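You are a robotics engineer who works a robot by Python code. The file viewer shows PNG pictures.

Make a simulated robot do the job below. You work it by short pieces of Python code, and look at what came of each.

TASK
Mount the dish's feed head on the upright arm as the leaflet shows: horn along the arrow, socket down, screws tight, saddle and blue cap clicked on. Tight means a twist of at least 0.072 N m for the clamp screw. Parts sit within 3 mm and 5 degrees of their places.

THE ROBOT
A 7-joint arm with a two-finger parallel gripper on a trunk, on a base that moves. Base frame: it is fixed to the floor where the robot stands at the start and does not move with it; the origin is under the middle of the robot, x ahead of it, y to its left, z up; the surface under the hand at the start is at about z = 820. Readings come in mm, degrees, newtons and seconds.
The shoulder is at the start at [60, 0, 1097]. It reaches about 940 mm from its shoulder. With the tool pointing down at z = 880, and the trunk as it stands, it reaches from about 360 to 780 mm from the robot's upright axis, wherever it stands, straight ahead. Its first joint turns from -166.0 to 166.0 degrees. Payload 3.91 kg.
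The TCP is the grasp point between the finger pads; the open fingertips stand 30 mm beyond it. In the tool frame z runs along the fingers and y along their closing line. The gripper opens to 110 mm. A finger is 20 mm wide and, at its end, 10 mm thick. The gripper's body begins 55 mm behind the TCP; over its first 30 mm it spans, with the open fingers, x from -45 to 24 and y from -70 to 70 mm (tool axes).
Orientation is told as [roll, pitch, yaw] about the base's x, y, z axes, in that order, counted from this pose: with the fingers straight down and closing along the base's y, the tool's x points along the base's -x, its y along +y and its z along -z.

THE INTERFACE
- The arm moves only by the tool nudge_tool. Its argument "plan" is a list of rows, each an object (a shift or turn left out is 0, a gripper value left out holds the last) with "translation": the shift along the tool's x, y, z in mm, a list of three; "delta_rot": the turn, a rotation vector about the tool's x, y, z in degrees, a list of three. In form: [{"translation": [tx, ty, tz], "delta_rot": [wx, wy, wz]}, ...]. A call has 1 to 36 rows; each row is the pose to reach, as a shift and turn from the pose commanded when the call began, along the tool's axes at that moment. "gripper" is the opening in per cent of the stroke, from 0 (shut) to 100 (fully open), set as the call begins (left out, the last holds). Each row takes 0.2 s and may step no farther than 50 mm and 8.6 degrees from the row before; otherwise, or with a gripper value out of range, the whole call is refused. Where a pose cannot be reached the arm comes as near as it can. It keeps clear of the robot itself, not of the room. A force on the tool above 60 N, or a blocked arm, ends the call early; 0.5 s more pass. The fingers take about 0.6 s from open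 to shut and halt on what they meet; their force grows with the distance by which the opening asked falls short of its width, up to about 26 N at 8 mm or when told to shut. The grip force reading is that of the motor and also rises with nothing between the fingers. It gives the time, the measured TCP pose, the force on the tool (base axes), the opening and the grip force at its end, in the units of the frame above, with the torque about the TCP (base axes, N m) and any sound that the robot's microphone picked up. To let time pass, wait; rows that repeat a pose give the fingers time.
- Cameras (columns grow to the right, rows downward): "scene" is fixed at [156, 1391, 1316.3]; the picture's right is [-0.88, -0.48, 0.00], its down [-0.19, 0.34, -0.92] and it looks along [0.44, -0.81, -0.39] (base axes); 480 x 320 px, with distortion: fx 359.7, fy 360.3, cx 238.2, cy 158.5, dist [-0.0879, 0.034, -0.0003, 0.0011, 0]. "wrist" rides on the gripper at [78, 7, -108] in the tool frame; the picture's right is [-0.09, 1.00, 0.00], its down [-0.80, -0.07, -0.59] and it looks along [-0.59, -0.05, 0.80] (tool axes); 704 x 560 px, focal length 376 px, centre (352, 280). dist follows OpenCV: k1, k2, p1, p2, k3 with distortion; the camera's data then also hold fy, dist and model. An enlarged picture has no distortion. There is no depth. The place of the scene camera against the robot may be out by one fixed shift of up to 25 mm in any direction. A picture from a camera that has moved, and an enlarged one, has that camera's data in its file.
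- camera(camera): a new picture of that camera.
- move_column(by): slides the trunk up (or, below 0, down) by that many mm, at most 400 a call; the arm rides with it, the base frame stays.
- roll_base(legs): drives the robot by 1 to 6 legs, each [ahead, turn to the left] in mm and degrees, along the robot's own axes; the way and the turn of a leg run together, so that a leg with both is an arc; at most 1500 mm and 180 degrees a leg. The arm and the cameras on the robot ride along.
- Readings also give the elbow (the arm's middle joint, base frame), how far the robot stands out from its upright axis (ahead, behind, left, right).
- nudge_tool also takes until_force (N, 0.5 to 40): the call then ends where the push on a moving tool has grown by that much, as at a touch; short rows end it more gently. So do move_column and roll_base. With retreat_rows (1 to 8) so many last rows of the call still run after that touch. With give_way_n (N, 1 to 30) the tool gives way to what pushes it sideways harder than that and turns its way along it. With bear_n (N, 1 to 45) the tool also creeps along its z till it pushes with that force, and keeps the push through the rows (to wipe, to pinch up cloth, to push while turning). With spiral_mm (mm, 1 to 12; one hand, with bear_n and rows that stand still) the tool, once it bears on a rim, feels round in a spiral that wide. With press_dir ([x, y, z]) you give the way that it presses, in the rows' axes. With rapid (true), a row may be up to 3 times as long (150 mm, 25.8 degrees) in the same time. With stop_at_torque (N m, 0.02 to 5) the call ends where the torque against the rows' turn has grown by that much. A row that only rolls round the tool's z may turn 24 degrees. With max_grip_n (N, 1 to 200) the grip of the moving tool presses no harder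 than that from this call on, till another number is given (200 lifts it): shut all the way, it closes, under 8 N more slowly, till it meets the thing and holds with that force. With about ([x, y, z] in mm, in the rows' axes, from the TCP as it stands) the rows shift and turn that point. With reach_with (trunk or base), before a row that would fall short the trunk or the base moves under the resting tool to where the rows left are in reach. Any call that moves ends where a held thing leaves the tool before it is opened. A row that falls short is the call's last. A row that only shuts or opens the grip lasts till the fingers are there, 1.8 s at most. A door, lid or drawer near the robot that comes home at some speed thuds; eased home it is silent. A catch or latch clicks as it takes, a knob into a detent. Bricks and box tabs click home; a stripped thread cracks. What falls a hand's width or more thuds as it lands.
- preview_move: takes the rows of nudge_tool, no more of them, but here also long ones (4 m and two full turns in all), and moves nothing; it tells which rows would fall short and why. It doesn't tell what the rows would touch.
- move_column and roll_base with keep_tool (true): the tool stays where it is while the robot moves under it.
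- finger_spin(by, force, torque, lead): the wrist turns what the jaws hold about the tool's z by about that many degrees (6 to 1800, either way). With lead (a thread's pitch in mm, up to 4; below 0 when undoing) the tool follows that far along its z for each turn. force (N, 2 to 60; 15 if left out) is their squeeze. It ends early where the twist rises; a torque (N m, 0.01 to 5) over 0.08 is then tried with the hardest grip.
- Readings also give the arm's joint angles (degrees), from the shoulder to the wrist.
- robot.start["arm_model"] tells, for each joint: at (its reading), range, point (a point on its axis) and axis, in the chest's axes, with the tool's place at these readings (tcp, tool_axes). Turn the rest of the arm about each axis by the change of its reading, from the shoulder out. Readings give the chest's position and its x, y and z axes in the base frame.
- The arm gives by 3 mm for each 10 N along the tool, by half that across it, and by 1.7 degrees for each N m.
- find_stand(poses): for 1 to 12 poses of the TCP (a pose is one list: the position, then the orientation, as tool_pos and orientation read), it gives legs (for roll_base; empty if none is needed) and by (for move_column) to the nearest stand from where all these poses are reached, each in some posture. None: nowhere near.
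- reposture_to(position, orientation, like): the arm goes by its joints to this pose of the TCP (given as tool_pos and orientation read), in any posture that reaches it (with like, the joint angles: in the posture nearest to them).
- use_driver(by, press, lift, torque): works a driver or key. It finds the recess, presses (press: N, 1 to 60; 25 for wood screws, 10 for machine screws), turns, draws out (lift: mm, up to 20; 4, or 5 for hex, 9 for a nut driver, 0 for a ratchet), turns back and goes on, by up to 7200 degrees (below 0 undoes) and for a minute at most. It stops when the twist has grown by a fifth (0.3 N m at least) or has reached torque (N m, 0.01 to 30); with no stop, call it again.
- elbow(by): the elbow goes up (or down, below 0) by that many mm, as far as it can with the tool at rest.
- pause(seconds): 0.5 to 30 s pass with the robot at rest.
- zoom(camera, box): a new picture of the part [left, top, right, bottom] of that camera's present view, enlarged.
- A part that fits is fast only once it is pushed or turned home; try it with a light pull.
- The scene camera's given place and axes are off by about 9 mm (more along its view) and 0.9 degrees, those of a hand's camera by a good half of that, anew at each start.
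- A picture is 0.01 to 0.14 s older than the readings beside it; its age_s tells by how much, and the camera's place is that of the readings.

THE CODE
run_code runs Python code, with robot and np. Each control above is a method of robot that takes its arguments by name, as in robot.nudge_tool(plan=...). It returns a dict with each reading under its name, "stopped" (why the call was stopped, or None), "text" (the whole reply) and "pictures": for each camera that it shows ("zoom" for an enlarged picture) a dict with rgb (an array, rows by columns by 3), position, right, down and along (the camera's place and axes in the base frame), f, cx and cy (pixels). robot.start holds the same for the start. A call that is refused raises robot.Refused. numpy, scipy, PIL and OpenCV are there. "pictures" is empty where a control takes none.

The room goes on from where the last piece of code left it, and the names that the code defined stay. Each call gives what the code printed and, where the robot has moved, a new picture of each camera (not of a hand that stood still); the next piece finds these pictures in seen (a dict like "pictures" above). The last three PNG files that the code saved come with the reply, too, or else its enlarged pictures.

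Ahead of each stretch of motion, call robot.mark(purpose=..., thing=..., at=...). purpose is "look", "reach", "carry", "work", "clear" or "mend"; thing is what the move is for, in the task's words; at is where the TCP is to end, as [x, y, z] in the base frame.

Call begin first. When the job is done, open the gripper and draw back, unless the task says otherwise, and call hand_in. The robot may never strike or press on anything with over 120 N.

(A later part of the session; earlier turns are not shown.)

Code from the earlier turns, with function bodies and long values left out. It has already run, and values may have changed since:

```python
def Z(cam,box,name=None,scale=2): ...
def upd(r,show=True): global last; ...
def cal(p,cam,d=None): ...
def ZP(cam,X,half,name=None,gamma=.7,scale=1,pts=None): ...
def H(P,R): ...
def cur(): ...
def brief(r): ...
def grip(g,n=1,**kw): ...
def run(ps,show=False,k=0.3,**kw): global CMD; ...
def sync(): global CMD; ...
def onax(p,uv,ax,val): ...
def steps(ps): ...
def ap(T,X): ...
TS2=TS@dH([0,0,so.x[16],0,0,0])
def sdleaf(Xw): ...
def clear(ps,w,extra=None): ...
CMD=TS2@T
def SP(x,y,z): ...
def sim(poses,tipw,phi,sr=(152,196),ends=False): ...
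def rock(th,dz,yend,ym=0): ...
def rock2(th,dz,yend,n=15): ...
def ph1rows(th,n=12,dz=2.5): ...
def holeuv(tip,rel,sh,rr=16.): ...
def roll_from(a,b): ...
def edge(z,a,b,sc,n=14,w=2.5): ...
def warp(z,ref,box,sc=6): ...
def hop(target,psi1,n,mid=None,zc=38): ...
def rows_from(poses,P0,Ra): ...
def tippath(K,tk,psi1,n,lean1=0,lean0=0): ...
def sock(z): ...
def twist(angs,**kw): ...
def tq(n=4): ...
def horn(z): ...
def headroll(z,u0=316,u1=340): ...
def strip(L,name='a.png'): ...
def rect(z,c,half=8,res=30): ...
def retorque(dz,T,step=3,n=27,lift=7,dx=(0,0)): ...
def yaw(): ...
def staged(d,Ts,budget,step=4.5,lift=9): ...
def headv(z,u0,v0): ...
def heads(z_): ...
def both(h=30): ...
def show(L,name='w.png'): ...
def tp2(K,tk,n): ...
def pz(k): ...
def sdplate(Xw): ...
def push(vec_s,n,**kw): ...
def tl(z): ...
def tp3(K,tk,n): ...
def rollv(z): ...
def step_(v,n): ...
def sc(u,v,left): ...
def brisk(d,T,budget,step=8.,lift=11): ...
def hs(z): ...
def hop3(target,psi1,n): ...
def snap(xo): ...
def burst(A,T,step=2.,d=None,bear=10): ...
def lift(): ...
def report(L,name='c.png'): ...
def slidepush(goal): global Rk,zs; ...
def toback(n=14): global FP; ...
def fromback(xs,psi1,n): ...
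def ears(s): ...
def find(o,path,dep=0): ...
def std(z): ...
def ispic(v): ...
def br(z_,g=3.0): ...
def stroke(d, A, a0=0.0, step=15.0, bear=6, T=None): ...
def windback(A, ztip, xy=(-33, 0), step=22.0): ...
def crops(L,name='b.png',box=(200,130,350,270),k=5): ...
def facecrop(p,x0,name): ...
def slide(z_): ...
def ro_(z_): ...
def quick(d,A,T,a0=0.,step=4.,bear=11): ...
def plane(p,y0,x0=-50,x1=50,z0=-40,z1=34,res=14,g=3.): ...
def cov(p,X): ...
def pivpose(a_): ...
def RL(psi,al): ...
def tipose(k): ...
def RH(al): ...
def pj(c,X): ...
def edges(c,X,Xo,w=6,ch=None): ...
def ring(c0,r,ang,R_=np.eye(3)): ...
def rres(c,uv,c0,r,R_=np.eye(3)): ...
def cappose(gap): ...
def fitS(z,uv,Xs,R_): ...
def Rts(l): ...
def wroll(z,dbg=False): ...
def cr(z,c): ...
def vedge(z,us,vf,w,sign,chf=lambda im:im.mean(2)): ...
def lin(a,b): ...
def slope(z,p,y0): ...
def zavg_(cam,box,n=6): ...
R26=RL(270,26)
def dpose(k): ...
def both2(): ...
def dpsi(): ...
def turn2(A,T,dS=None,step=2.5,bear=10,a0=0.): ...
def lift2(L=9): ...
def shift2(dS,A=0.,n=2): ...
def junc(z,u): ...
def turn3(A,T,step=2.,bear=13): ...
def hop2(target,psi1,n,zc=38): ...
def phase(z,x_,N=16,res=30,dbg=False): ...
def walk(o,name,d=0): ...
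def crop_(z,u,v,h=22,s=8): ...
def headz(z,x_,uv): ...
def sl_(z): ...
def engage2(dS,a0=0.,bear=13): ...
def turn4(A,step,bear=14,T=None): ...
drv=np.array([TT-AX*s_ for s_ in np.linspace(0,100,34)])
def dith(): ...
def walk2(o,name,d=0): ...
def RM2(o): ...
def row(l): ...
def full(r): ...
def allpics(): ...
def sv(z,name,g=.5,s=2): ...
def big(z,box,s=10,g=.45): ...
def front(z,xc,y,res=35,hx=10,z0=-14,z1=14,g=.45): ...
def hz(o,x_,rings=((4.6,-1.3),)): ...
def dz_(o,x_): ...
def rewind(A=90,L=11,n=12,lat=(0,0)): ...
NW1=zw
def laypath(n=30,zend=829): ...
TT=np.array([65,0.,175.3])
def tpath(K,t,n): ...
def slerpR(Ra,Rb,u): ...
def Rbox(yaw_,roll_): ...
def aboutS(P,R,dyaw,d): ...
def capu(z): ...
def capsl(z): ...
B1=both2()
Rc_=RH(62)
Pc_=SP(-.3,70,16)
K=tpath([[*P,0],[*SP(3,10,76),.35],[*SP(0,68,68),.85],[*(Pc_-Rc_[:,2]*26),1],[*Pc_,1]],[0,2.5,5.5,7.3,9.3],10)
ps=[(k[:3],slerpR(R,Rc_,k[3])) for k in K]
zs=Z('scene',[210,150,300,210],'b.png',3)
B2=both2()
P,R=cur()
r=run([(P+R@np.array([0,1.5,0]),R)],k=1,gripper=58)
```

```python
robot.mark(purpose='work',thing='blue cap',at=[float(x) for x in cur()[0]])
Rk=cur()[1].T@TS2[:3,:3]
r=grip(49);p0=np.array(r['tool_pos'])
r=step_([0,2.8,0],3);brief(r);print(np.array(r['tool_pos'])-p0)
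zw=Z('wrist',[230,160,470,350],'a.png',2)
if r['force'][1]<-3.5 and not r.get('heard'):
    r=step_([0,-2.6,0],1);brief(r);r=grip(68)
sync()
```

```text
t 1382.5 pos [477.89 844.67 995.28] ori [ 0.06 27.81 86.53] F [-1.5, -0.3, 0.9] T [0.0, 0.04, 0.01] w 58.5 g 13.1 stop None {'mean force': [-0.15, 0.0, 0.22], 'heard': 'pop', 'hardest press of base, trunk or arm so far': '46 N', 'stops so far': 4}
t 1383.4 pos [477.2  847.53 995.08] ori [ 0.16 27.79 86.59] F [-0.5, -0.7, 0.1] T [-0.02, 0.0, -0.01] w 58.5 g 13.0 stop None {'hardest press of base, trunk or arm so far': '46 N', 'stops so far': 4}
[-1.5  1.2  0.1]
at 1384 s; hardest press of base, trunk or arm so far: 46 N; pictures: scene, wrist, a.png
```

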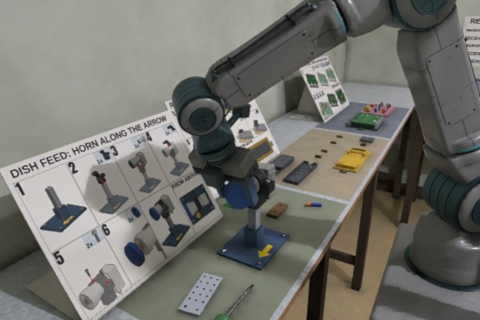

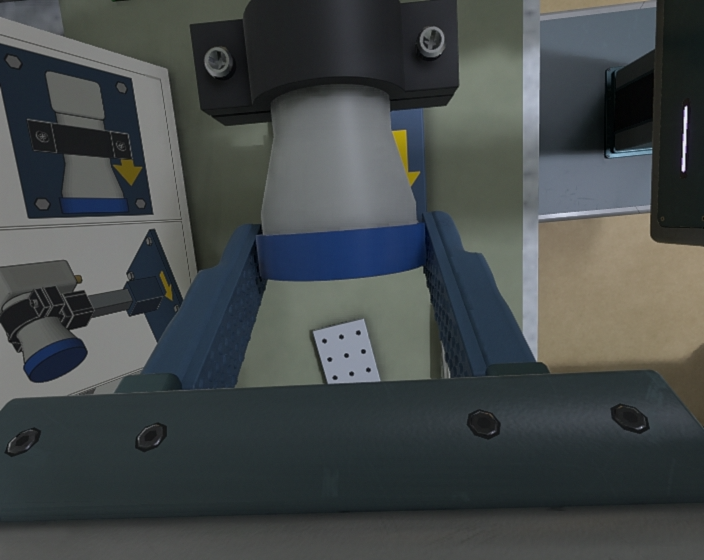

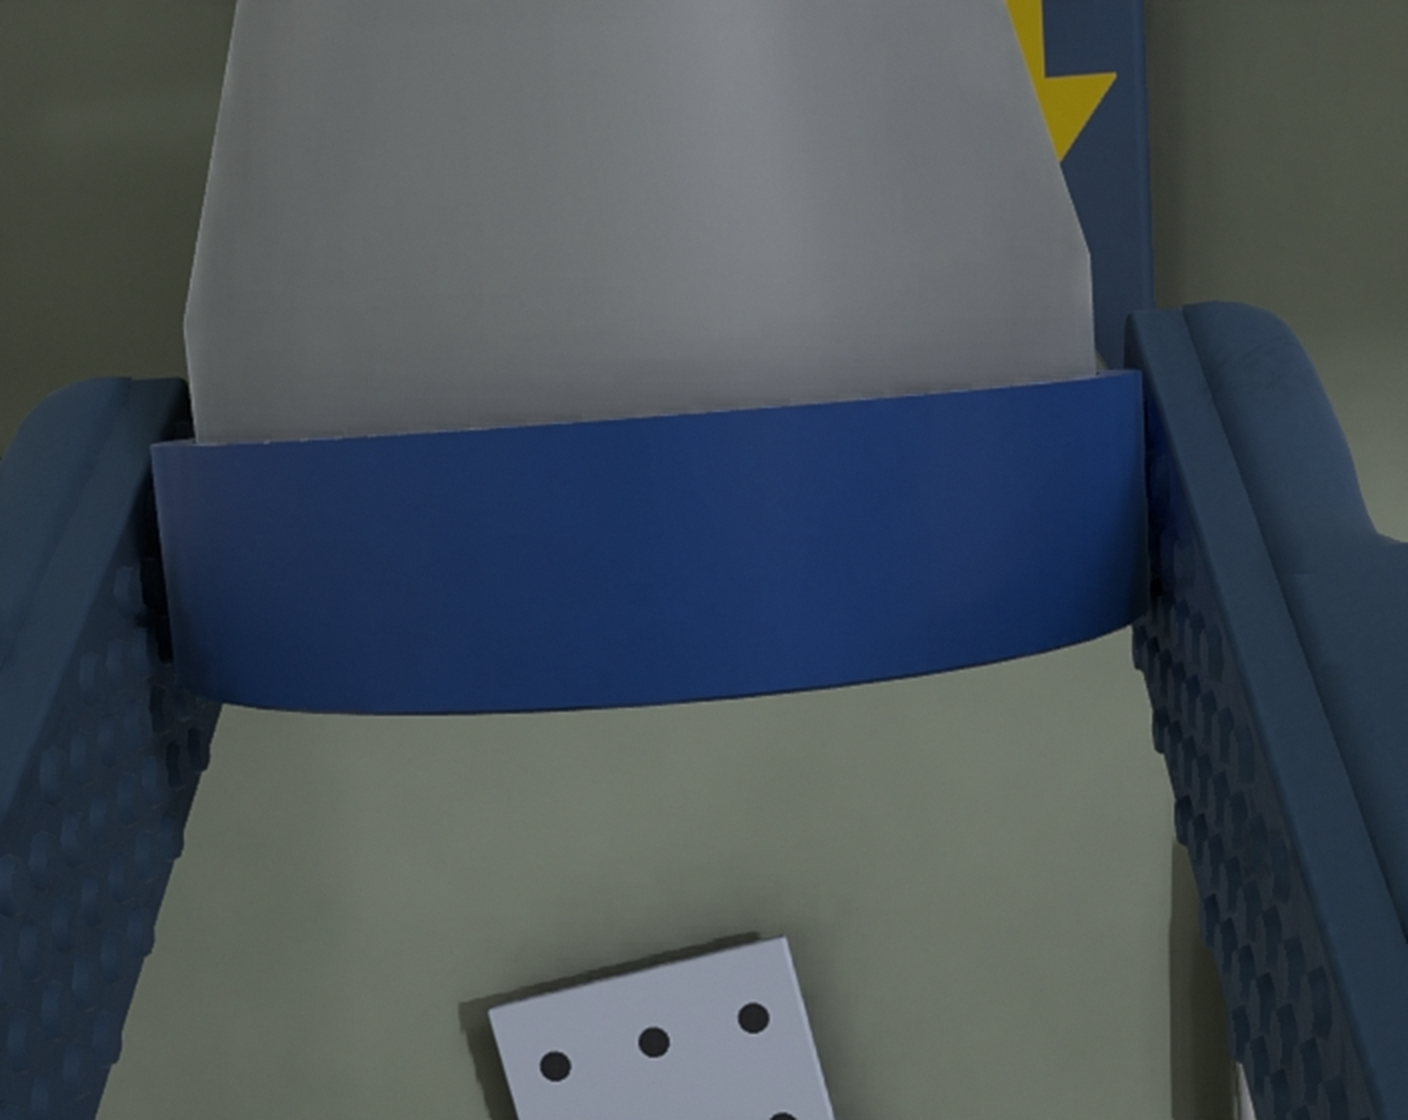

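```python
robot.mark(purpose='mend',thing='blue cap',at=[float(x) for x in cur()[0]+TS2[:3,:3]@[2.4,-2.8,0]])
z0=Z('scene',[220,150,300,203]);print(headroll(z0,306,345),dz_(z0,-33))
r=step_([2.4,-2.8,0],3);brief(r);full(r)
z1=Z('scene',[220,150,300,203],'b.png',3);print(headroll(z1,306,345),dz_(z1,-33))
zw=Z('wrist',[230,160,470,350],'a.png',2)
```

```text
roll 4.50  slide 0.63 -0.21898305084745784
t 1387.7 pos [478.53 844.21 995.57] ori [ 0.35 27.76 86.63] F [-3.9, 1.5, 1.2] T [-0.04, 0.07, -0.01] w 58.5 g 12.9 stop None {'hardest press of base, trunk or arm so far': '46 N', 'stops so far': 4}
    [] q [-40.  20.  -5. 102. -21.  76. -45.] elbow [222.1, 767.1, 1332.5] chest [25.6, 669.4, 988.7]
roll 4.47  slide 0.51 -0.20100000000000015
at 1389 s; hardest press of base, trunk or arm so far: 46 N; pictures: scene, wrist, b.png, a.png
```

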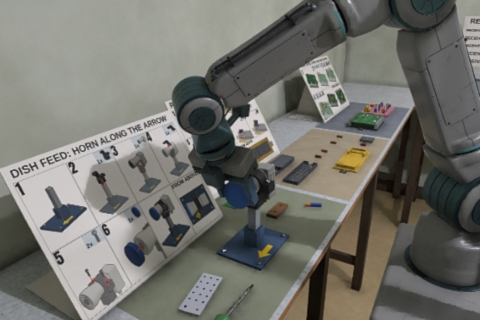

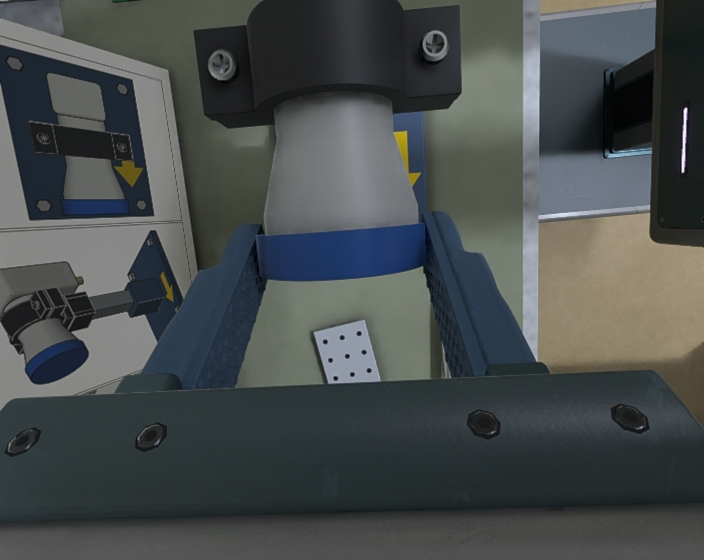

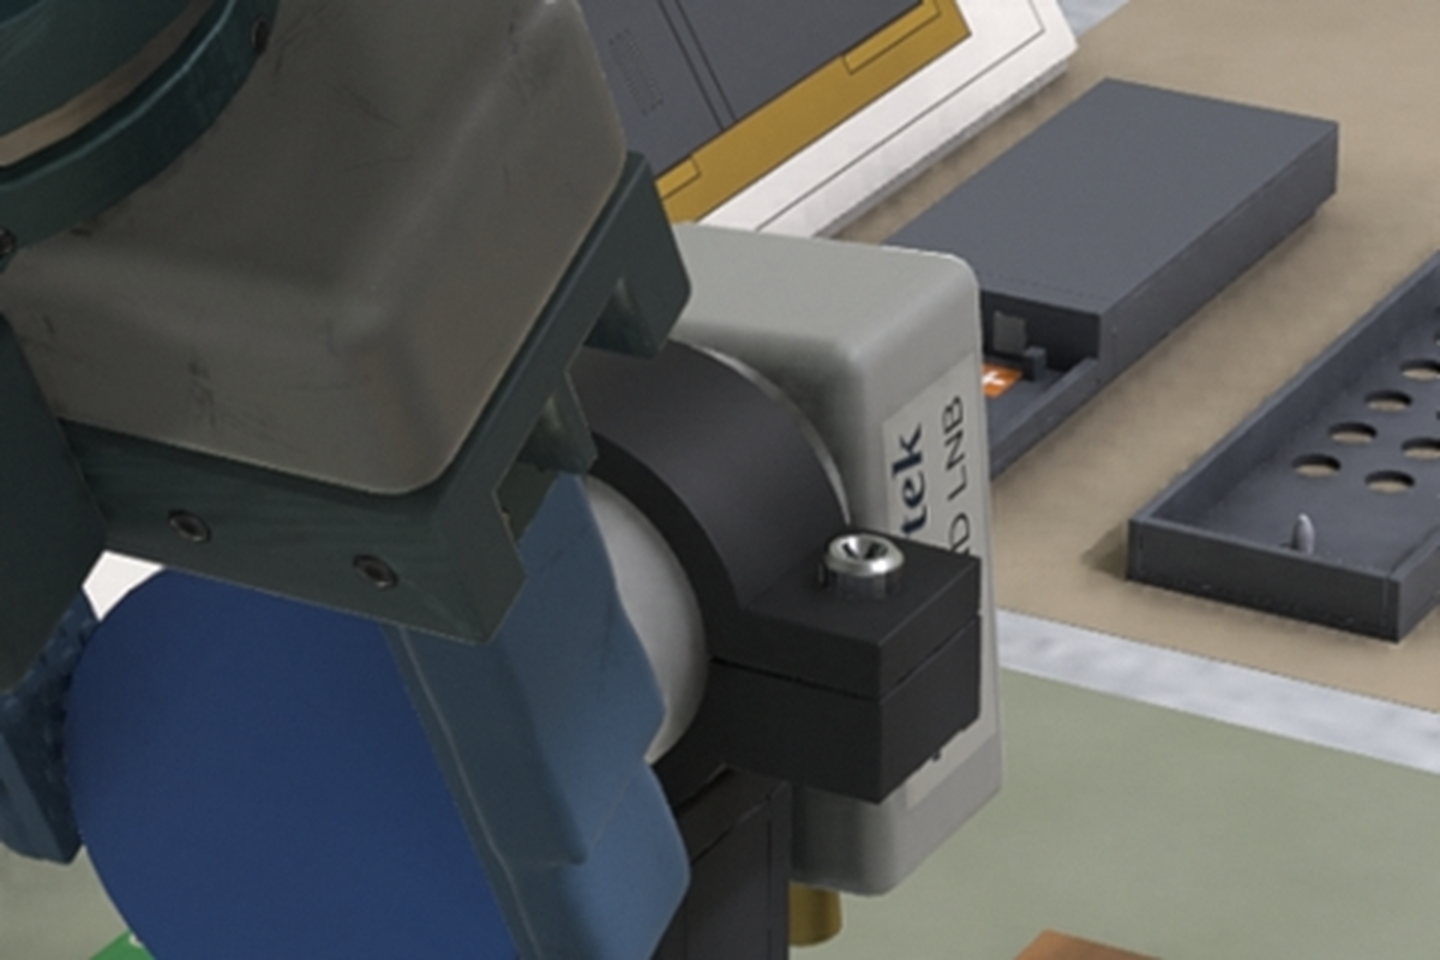

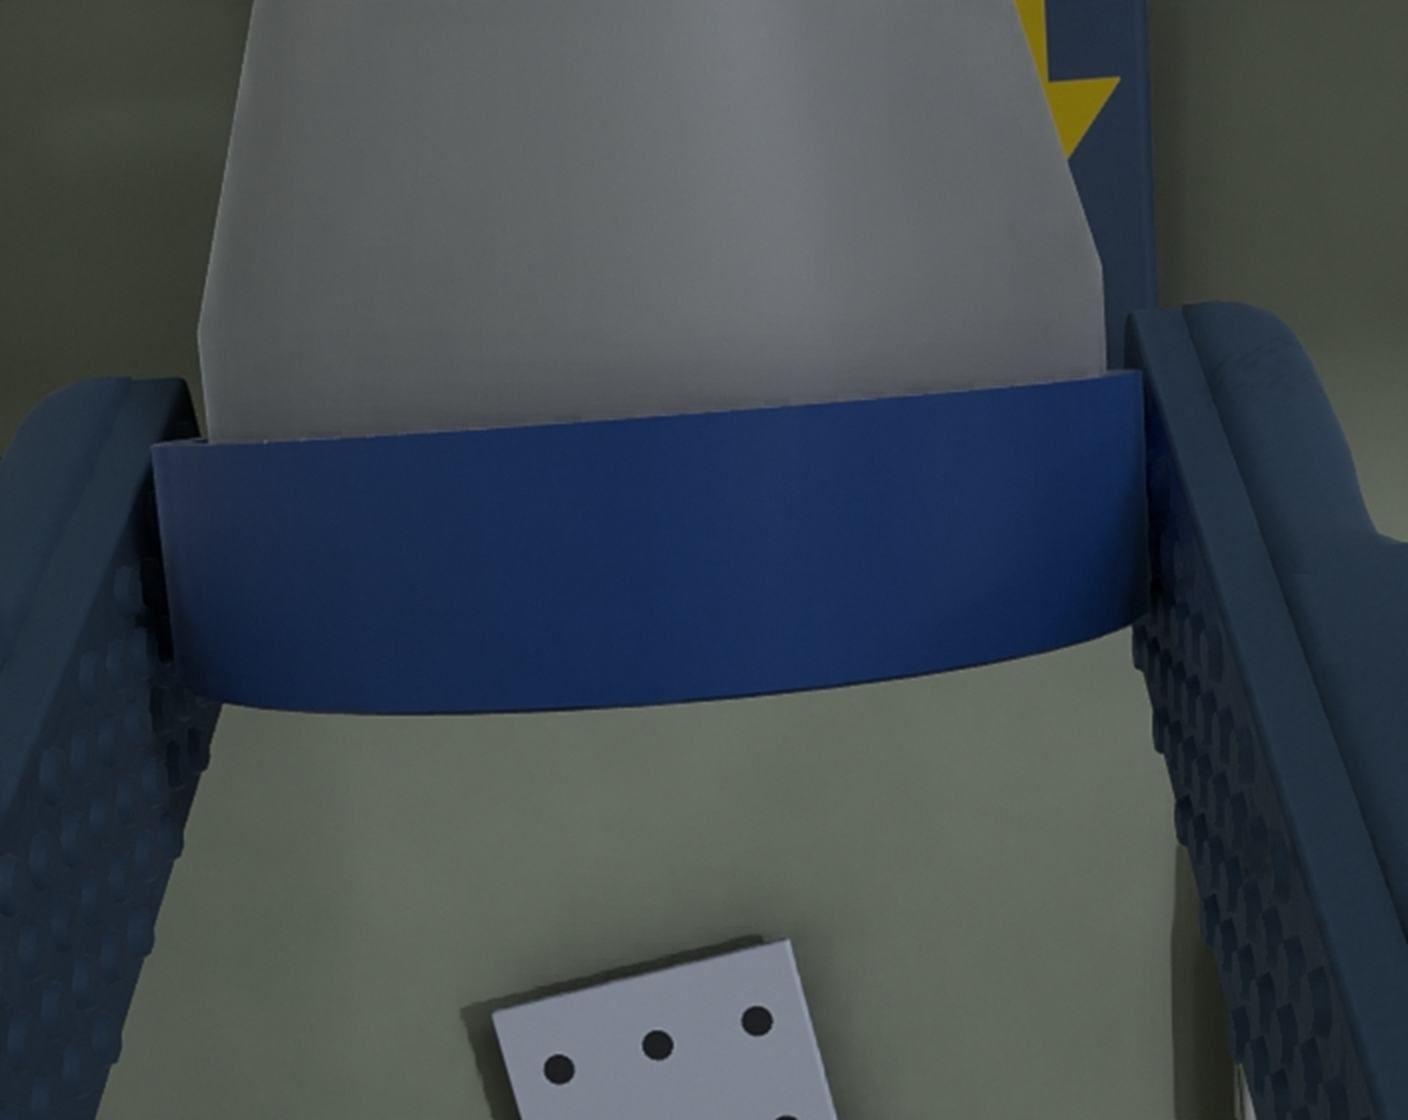

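```python
r=step_([-1.9,-1.0,0],2);brief(r);full(r)
B3=both2();zw=Z('wrist',[230,160,470,350],'a.png',2)
show([B2,B3],'c.png');print(phase(B3[0],-33),phase(B3[1],33))
```

```text
t 1391.5 pos [477.48 845.76 996.16] ori [ 0.17 27.81 86.54] F [-0.2, 4.2, 1.2] T [0.01, 0.02, 0.0] w 58.5 g 13.5 stop None {'hardest press of base, trunk or arm so far': '46 N', 'stops so far': 4}
    [] q [-40.  20.  -5. 102. -21.  76. -45.] elbow [222.9, 768.2, 1333.4] chest [25.9, 669.6, 988.7]
18.9 17.7
at 1392 s; hardest press of base, trunk or arm so far: 46 N; pictures: scene, wrist, a.png, c.png
```

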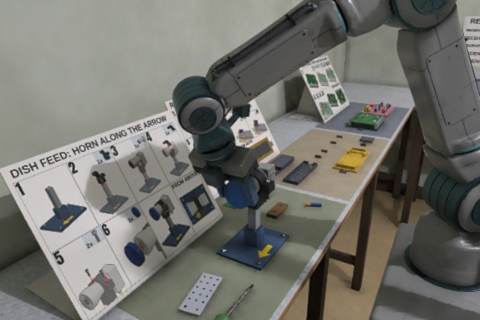

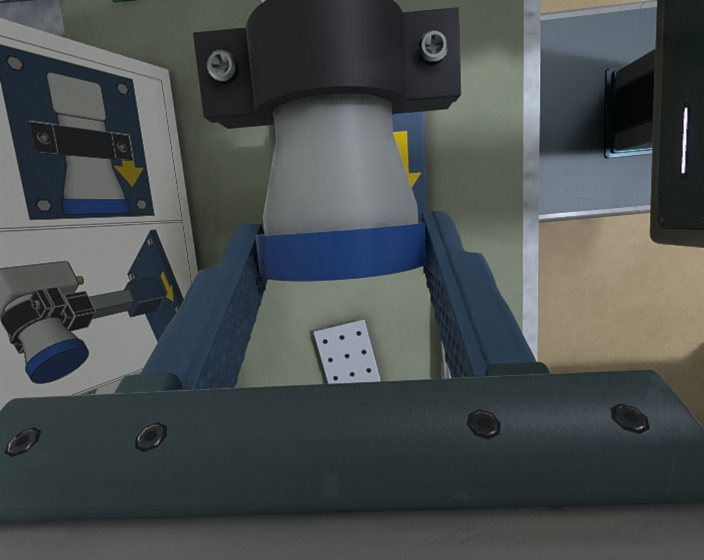

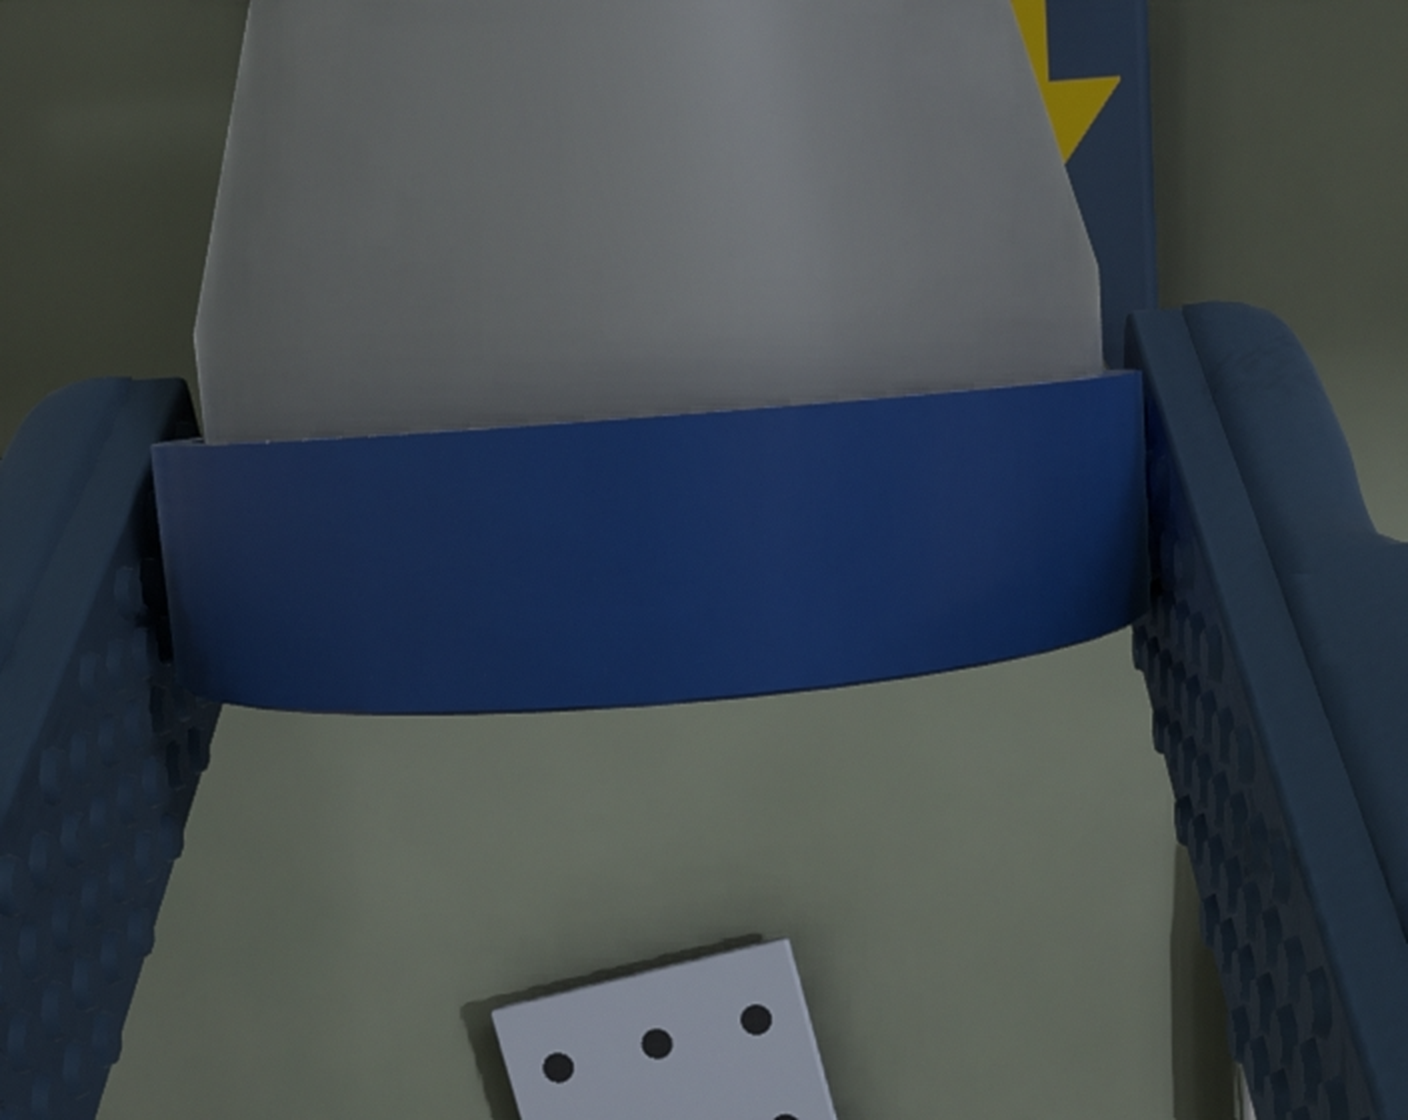

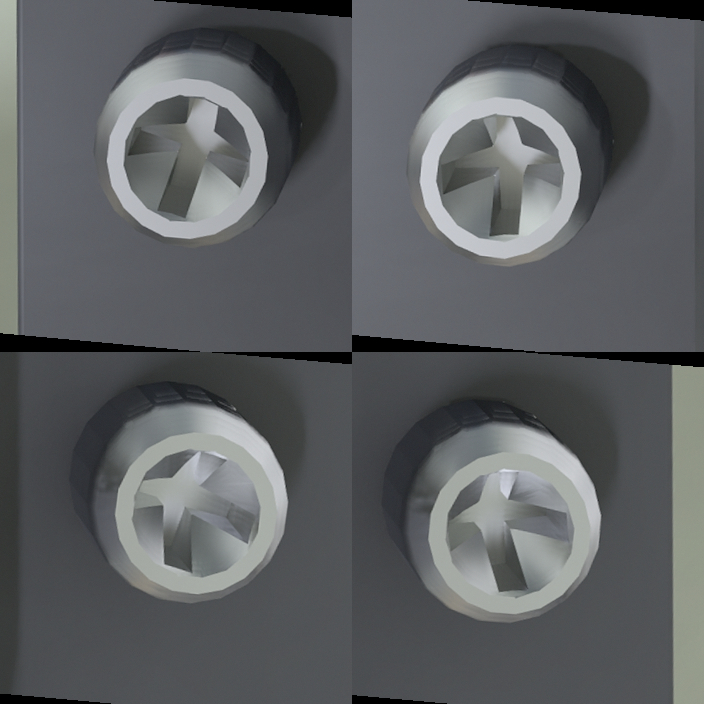

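```python
robot.mark(purpose='clear',thing='blue cap',at=[float(x) for x in cur()[0]])
r=upd(robot.nudge_tool(plan=[dict(translation=(Rk@np.array([0,1.3,0.2])).tolist())]),False);brief(r)
r=grip(66);sync();full(r)
zw=Z('wrist',[230,160,470,350],'a.png',2)
B4=both2();print(phase(B4[0],-33),phase(B4[1],33))
r=upd(robot.pause(seconds=2),False);print(r['t'],r.get('heard'))
B5=both2();print(phase(B5[0],-33),phase(B5[1],33));show([B3,B4,B5],'c.png');zw=Z('wrist',[230,160,470,350],'b.png',2)
```

```text
t 1394.7 pos [477.41 845.58 996.14] ori [ 0.16 27.89 86.49] F [-1.4, 1.4, 0.4] T [-0.03, 0.04, 0.0] w 58.5 g 12.8 stop None {'hardest press of base, trunk or arm so far': '46 N', 'stops so far': 4}
t 1395.4 pos [479.86 845.35 995.58] ori [ 0.13 27.77 86.54] F [-1.0, -0.2, 0.3] T [0.01, -0.01, 0.02] w 72.2 g 0.1 stop None {'mean force': [-0.32, 0.89, 0.13], 'hardest press of base, trunk or arm so far': '46 N', 'stops so far': 4}
    [] q [-40.  20.  -5. 102. -21.  76. -45.] elbow [222.9, 768.2, 1333.4] chest [26.0, 669.3, 988.7]
17.8 16.8
1398.8 None
18.2 16.3
at 1399 s; hardest press of base, trunk or arm so far: 46 N; pictures: scene, wrist, a.png, c.png, b.png
```

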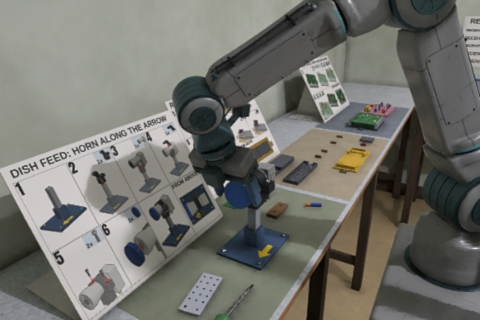

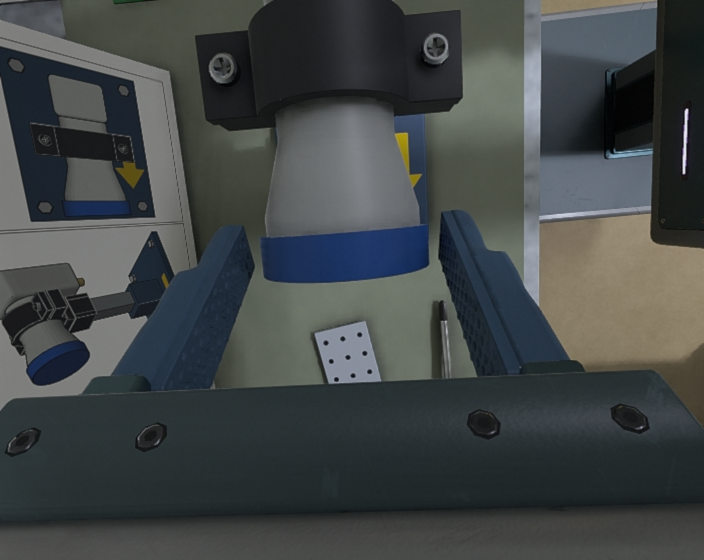

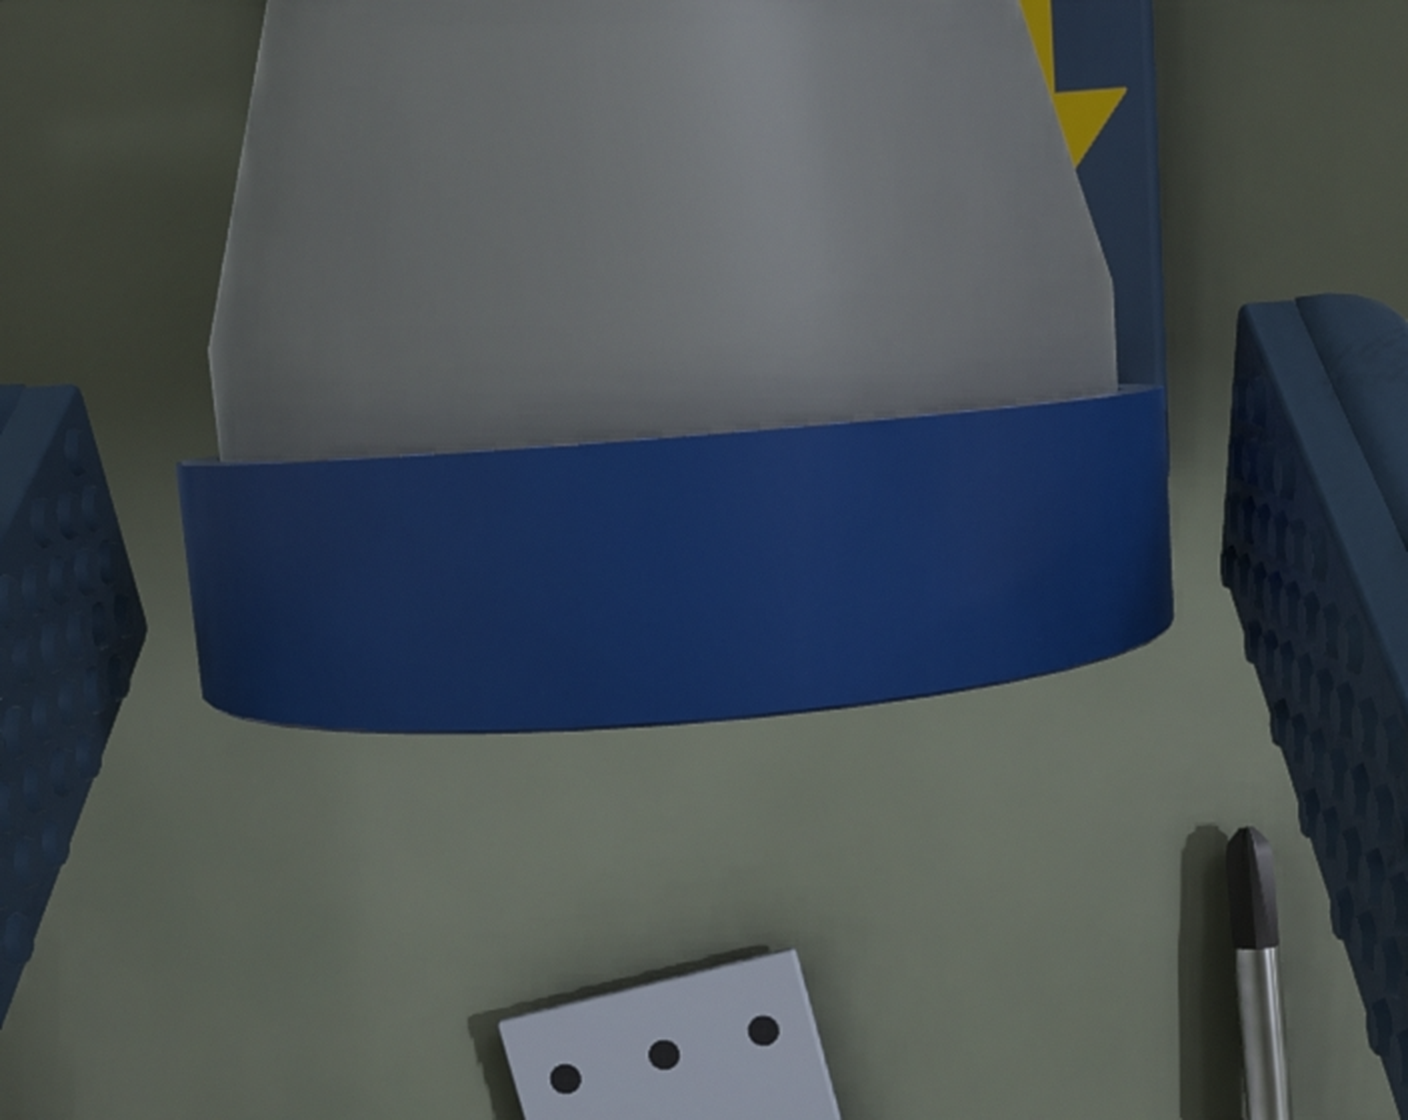

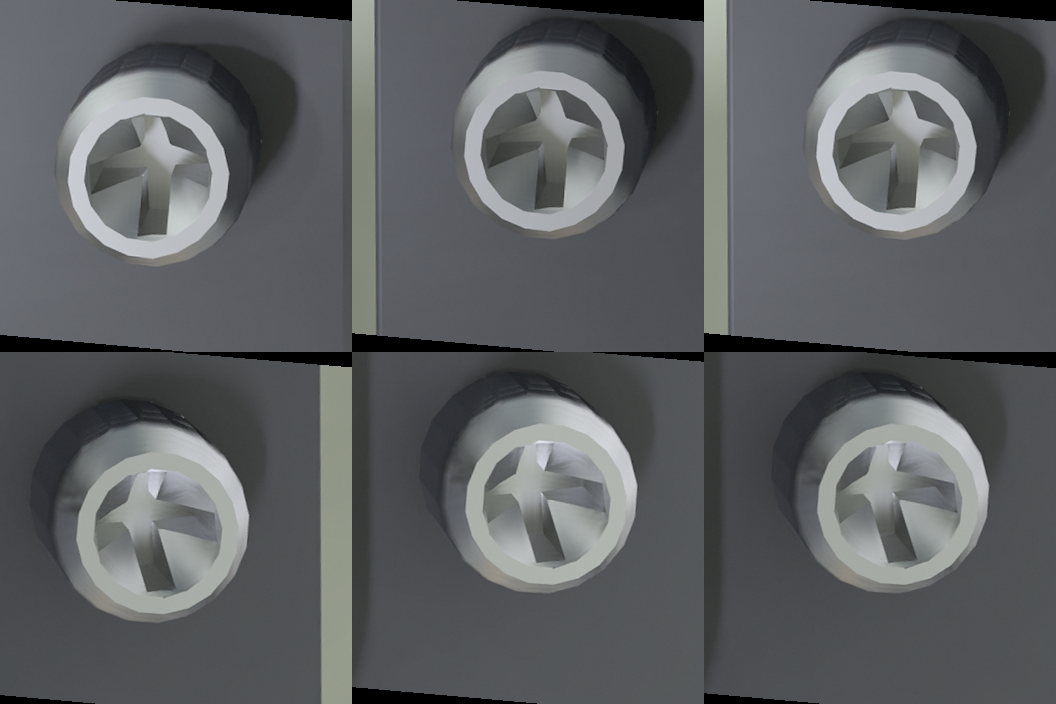

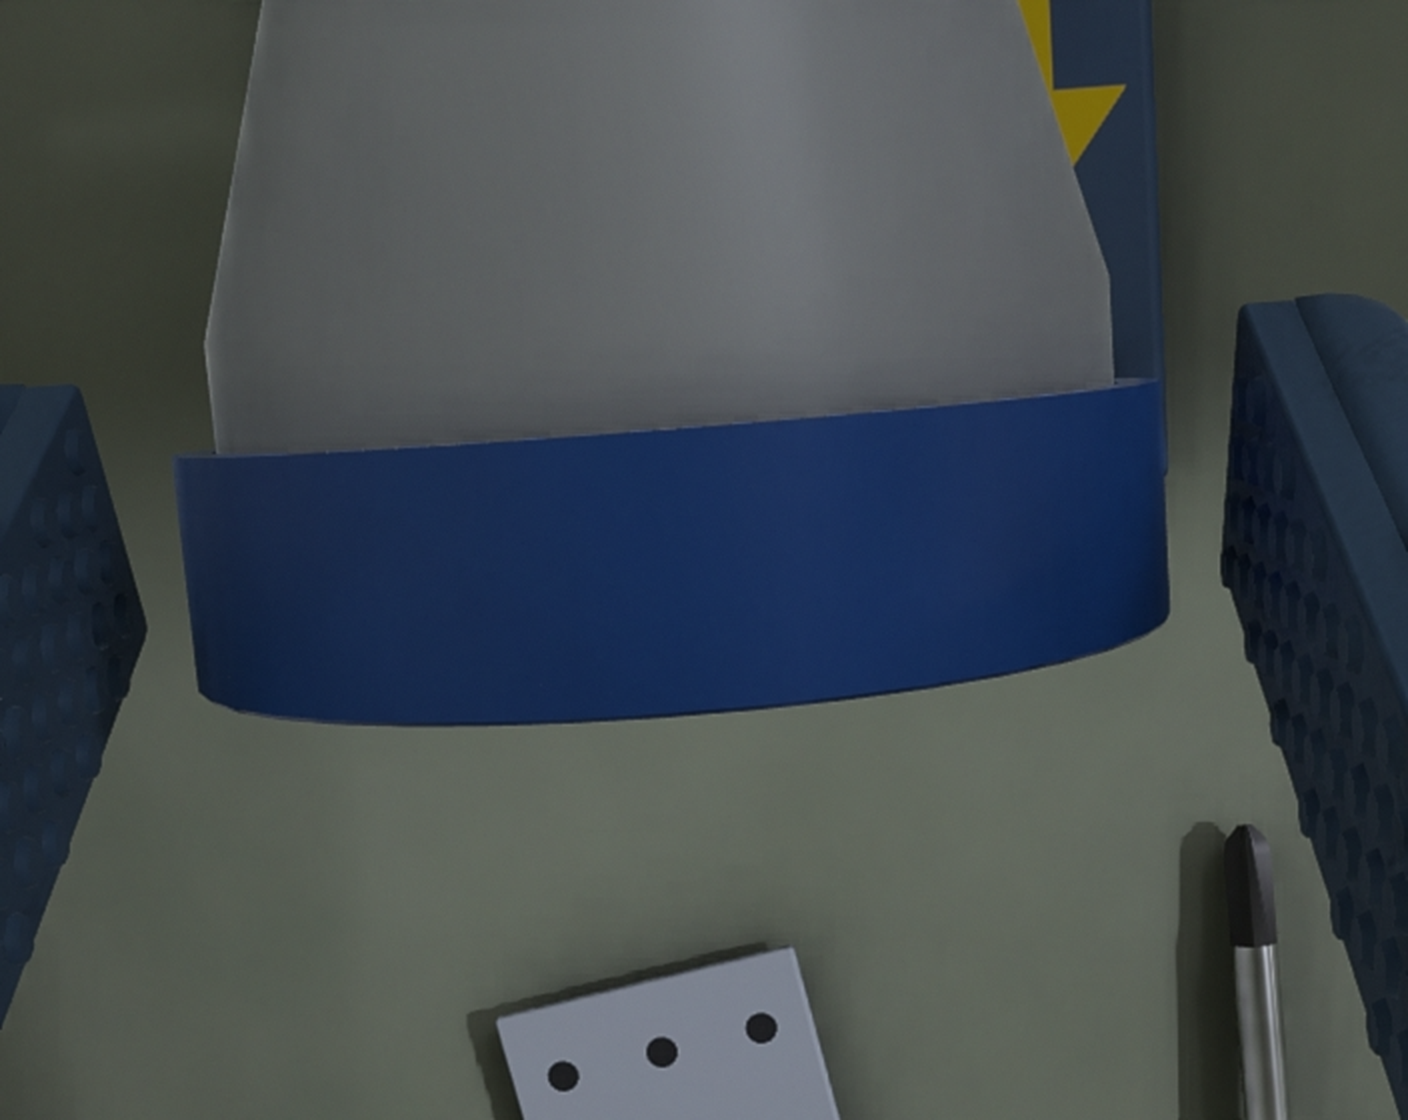

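```python
sync();P,R=cur();Pg=np.array([419.3,1078.8,845.8]);Rg=R26
K=tpath([[*P,0],[*(P+TS2[:3,:3]@[0,38,8]),.08],[452,985,985,.55],[421,1072,905,.95],[*(Pg+[0,1,20]),1]],[0,1.6,5,8.6,10],13)
ps=[(k[:3],slerpR(R,Rg,k[3])) for k in K];print(steps(ps));clear(ps,72)
robot.mark(purpose='reach',thing='screwdriver',at=[float(x) for x in Pg])
r=run(ps,k=1);full(r)
W=robot.camera(camera='wrist')['pictures']['wrist']
```

```text
(np.float64(33.82103003821492), np.float64(5.040588713563474))
clearance work/leaflet/table [  6.69 136.38  23.66] [ 0  0 12]
t 1401.9 pos [ 417.1  1078.82  863.24] ori [-0.67 64.23 89.21] F [-0.3, -0.8, 0.6] T [0.0, 0.03, 0.0] w 72.2 g 0.0 stop None {'hardest press of base, trunk or arm so far': '46 N', 'stops so far': 4}
  q [-66.5, 67.0, -8.0, 54.6, -24.2, 114.8, -30.8] elbow [248.5, 993.0, 1101.9] chest z 988.4
    [] q [-66.  67.  -8.  55. -24. 115. -31.] elbow [248.5, 993.0, 1101.9] chest [26.0, 669.3, 988.4]
at 1402 s; hardest press of base, trunk or arm so far: 46 N; pictures: scene, wrist
```

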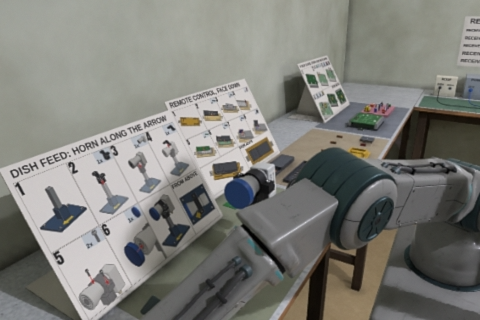

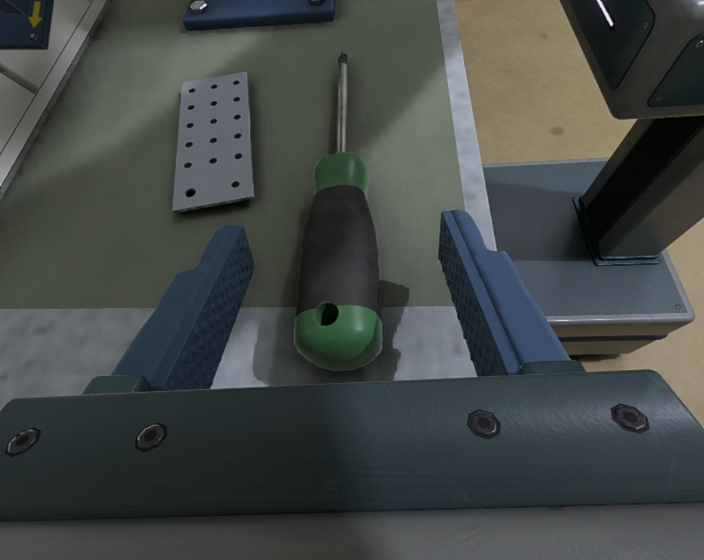

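```python
c=cal(W,'w');print(onax(c,np.array([338,337.]),2,838.5),onax(c,np.array([343.5,54.]),2,824))
P,R=cur();Pg=np.array([onax(c,np.array([338,337.]),2,838.5)[0],1078.5,846.])
r=run([(P+(Pg-P)*u,slerpR(R,Rg,u)) for u in (.45,.85,1)],k=1,gripper=42);full(r)
```

```text
[ 420.95 1086.53  838.5 ] [416.12 890.69 824.  ]
t 1402.7 pos [ 422.1  1078.64  847.24] ori [-0.08 63.8  90.05] F [-1.1, 0.1, 0.9] T [-0.01, 0.02, -0.01] w 46.5 g 0.1 stop None {'hardest press of base, trunk or arm so far': '46 N', 'stops so far': 4}
  q [-66.0, 68.5, -7.8, 54.2, -24.2, 113.4, -30.7] elbow [249.1, 996.2, 1092.6] chest z 988.4
    [] q [-66.  68.  -8.  54. -24. 113. -31.] elbow [249.1, 996.2, 1092.6] chest [26.0, 669.3, 988.4]
at 1403 s; hardest press of base, trunk or arm so far: 46 N; pictures: scene, wrist
```

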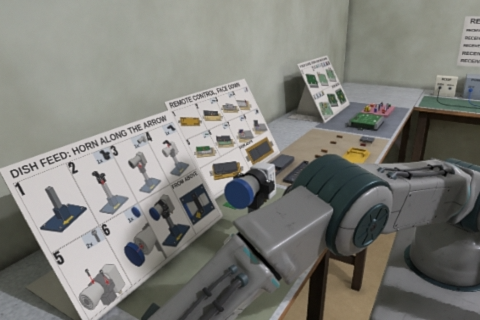

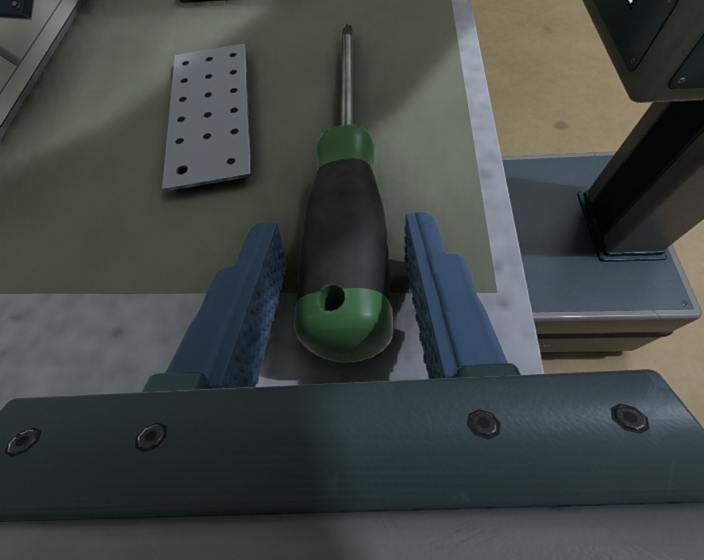

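```python
P,R=cur();r=run([(P+[-.3,0,-1.2],R)]*3,k=1,gripper=0);TG3=H(*cur())
tip0=ap(CMD,TT);tg=SP(33,0,26);psi1=285
K=tpath([[*tip0,270,4.5],[tip0[0],890,845,270,7],[424,890,930,272,28],[452,878,1018,277,58],[492,815,1036,283,84],[*tg,psi1,90]],[0,1,3.5,6.8,9.8,12],19)
ps=[dpose(k) for k in K];print(steps(ps));clear(ps,32,drv)
robot.mark(purpose='carry',thing='screwdriver',at=[float(x) for x in ps[-1][0]])
r=run(ps,k=1);full(r)
zw=Z('wrist',[305,0,375,56],'a.png',2);zs=Z('scene',[220,150,300,203],'b.png',3);print(headroll(zs,306,345),capsl(zs),dz_(zs,-33),dz_(zs,33))
```

```text
t 1403.4 pos [ 422.98 1078.21  845.71] ori [-0.23 63.86 89.86] F [0.0, 0.2, 2.9] T [-0.07, -0.04, 0.03] w 32.5 g 26.4 stop None {'mean force': [-0.02, -0.26, 3.18], 'hardest press of base, trunk or arm so far': '46 N', 'stops so far': 4}
  q [-66.0, 68.6, -7.8, 54.1, -24.2, 113.5, -30.6] elbow [250.6, 995.3, 1091.5] chest z 988.5
(np.float64(47.76236846395575), np.float64(7.108886434183118))
clearance work/leaflet/table [ 15.13 143.77   8.06] [18  0  0]
t 1407.6 pos [ 509.03  768.42 1191.83] ori [  0.06 -21.21 105.  ] F [-0.2, 0.7, -1.6] T [0.01, -0.02, 0.02] w 32.5 g 25.9 stop None {'hardest press of base, trunk or arm so far': '46 N', 'stops so far': 4}
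  q [-14.2, 8.2, -9.6, 84.4, 22.1, 92.2, -102.4] elbow [177.2, 682.3, 1358.4] chest z 988.4
    [] q [ -14.    8.  -10.   84.   22.   92. -102.] elbow [177.2, 682.3, 1358.4] chest [26.1, 669.1, 988.4]
roll 4.35  slide 0.33 1.1774104683195397 -0.19555555555555568 0.3390476190476194
at 1408 s; hardest press of base, trunk or arm so far: 46 N; pictures: scene, wrist, a.png, b.png
```

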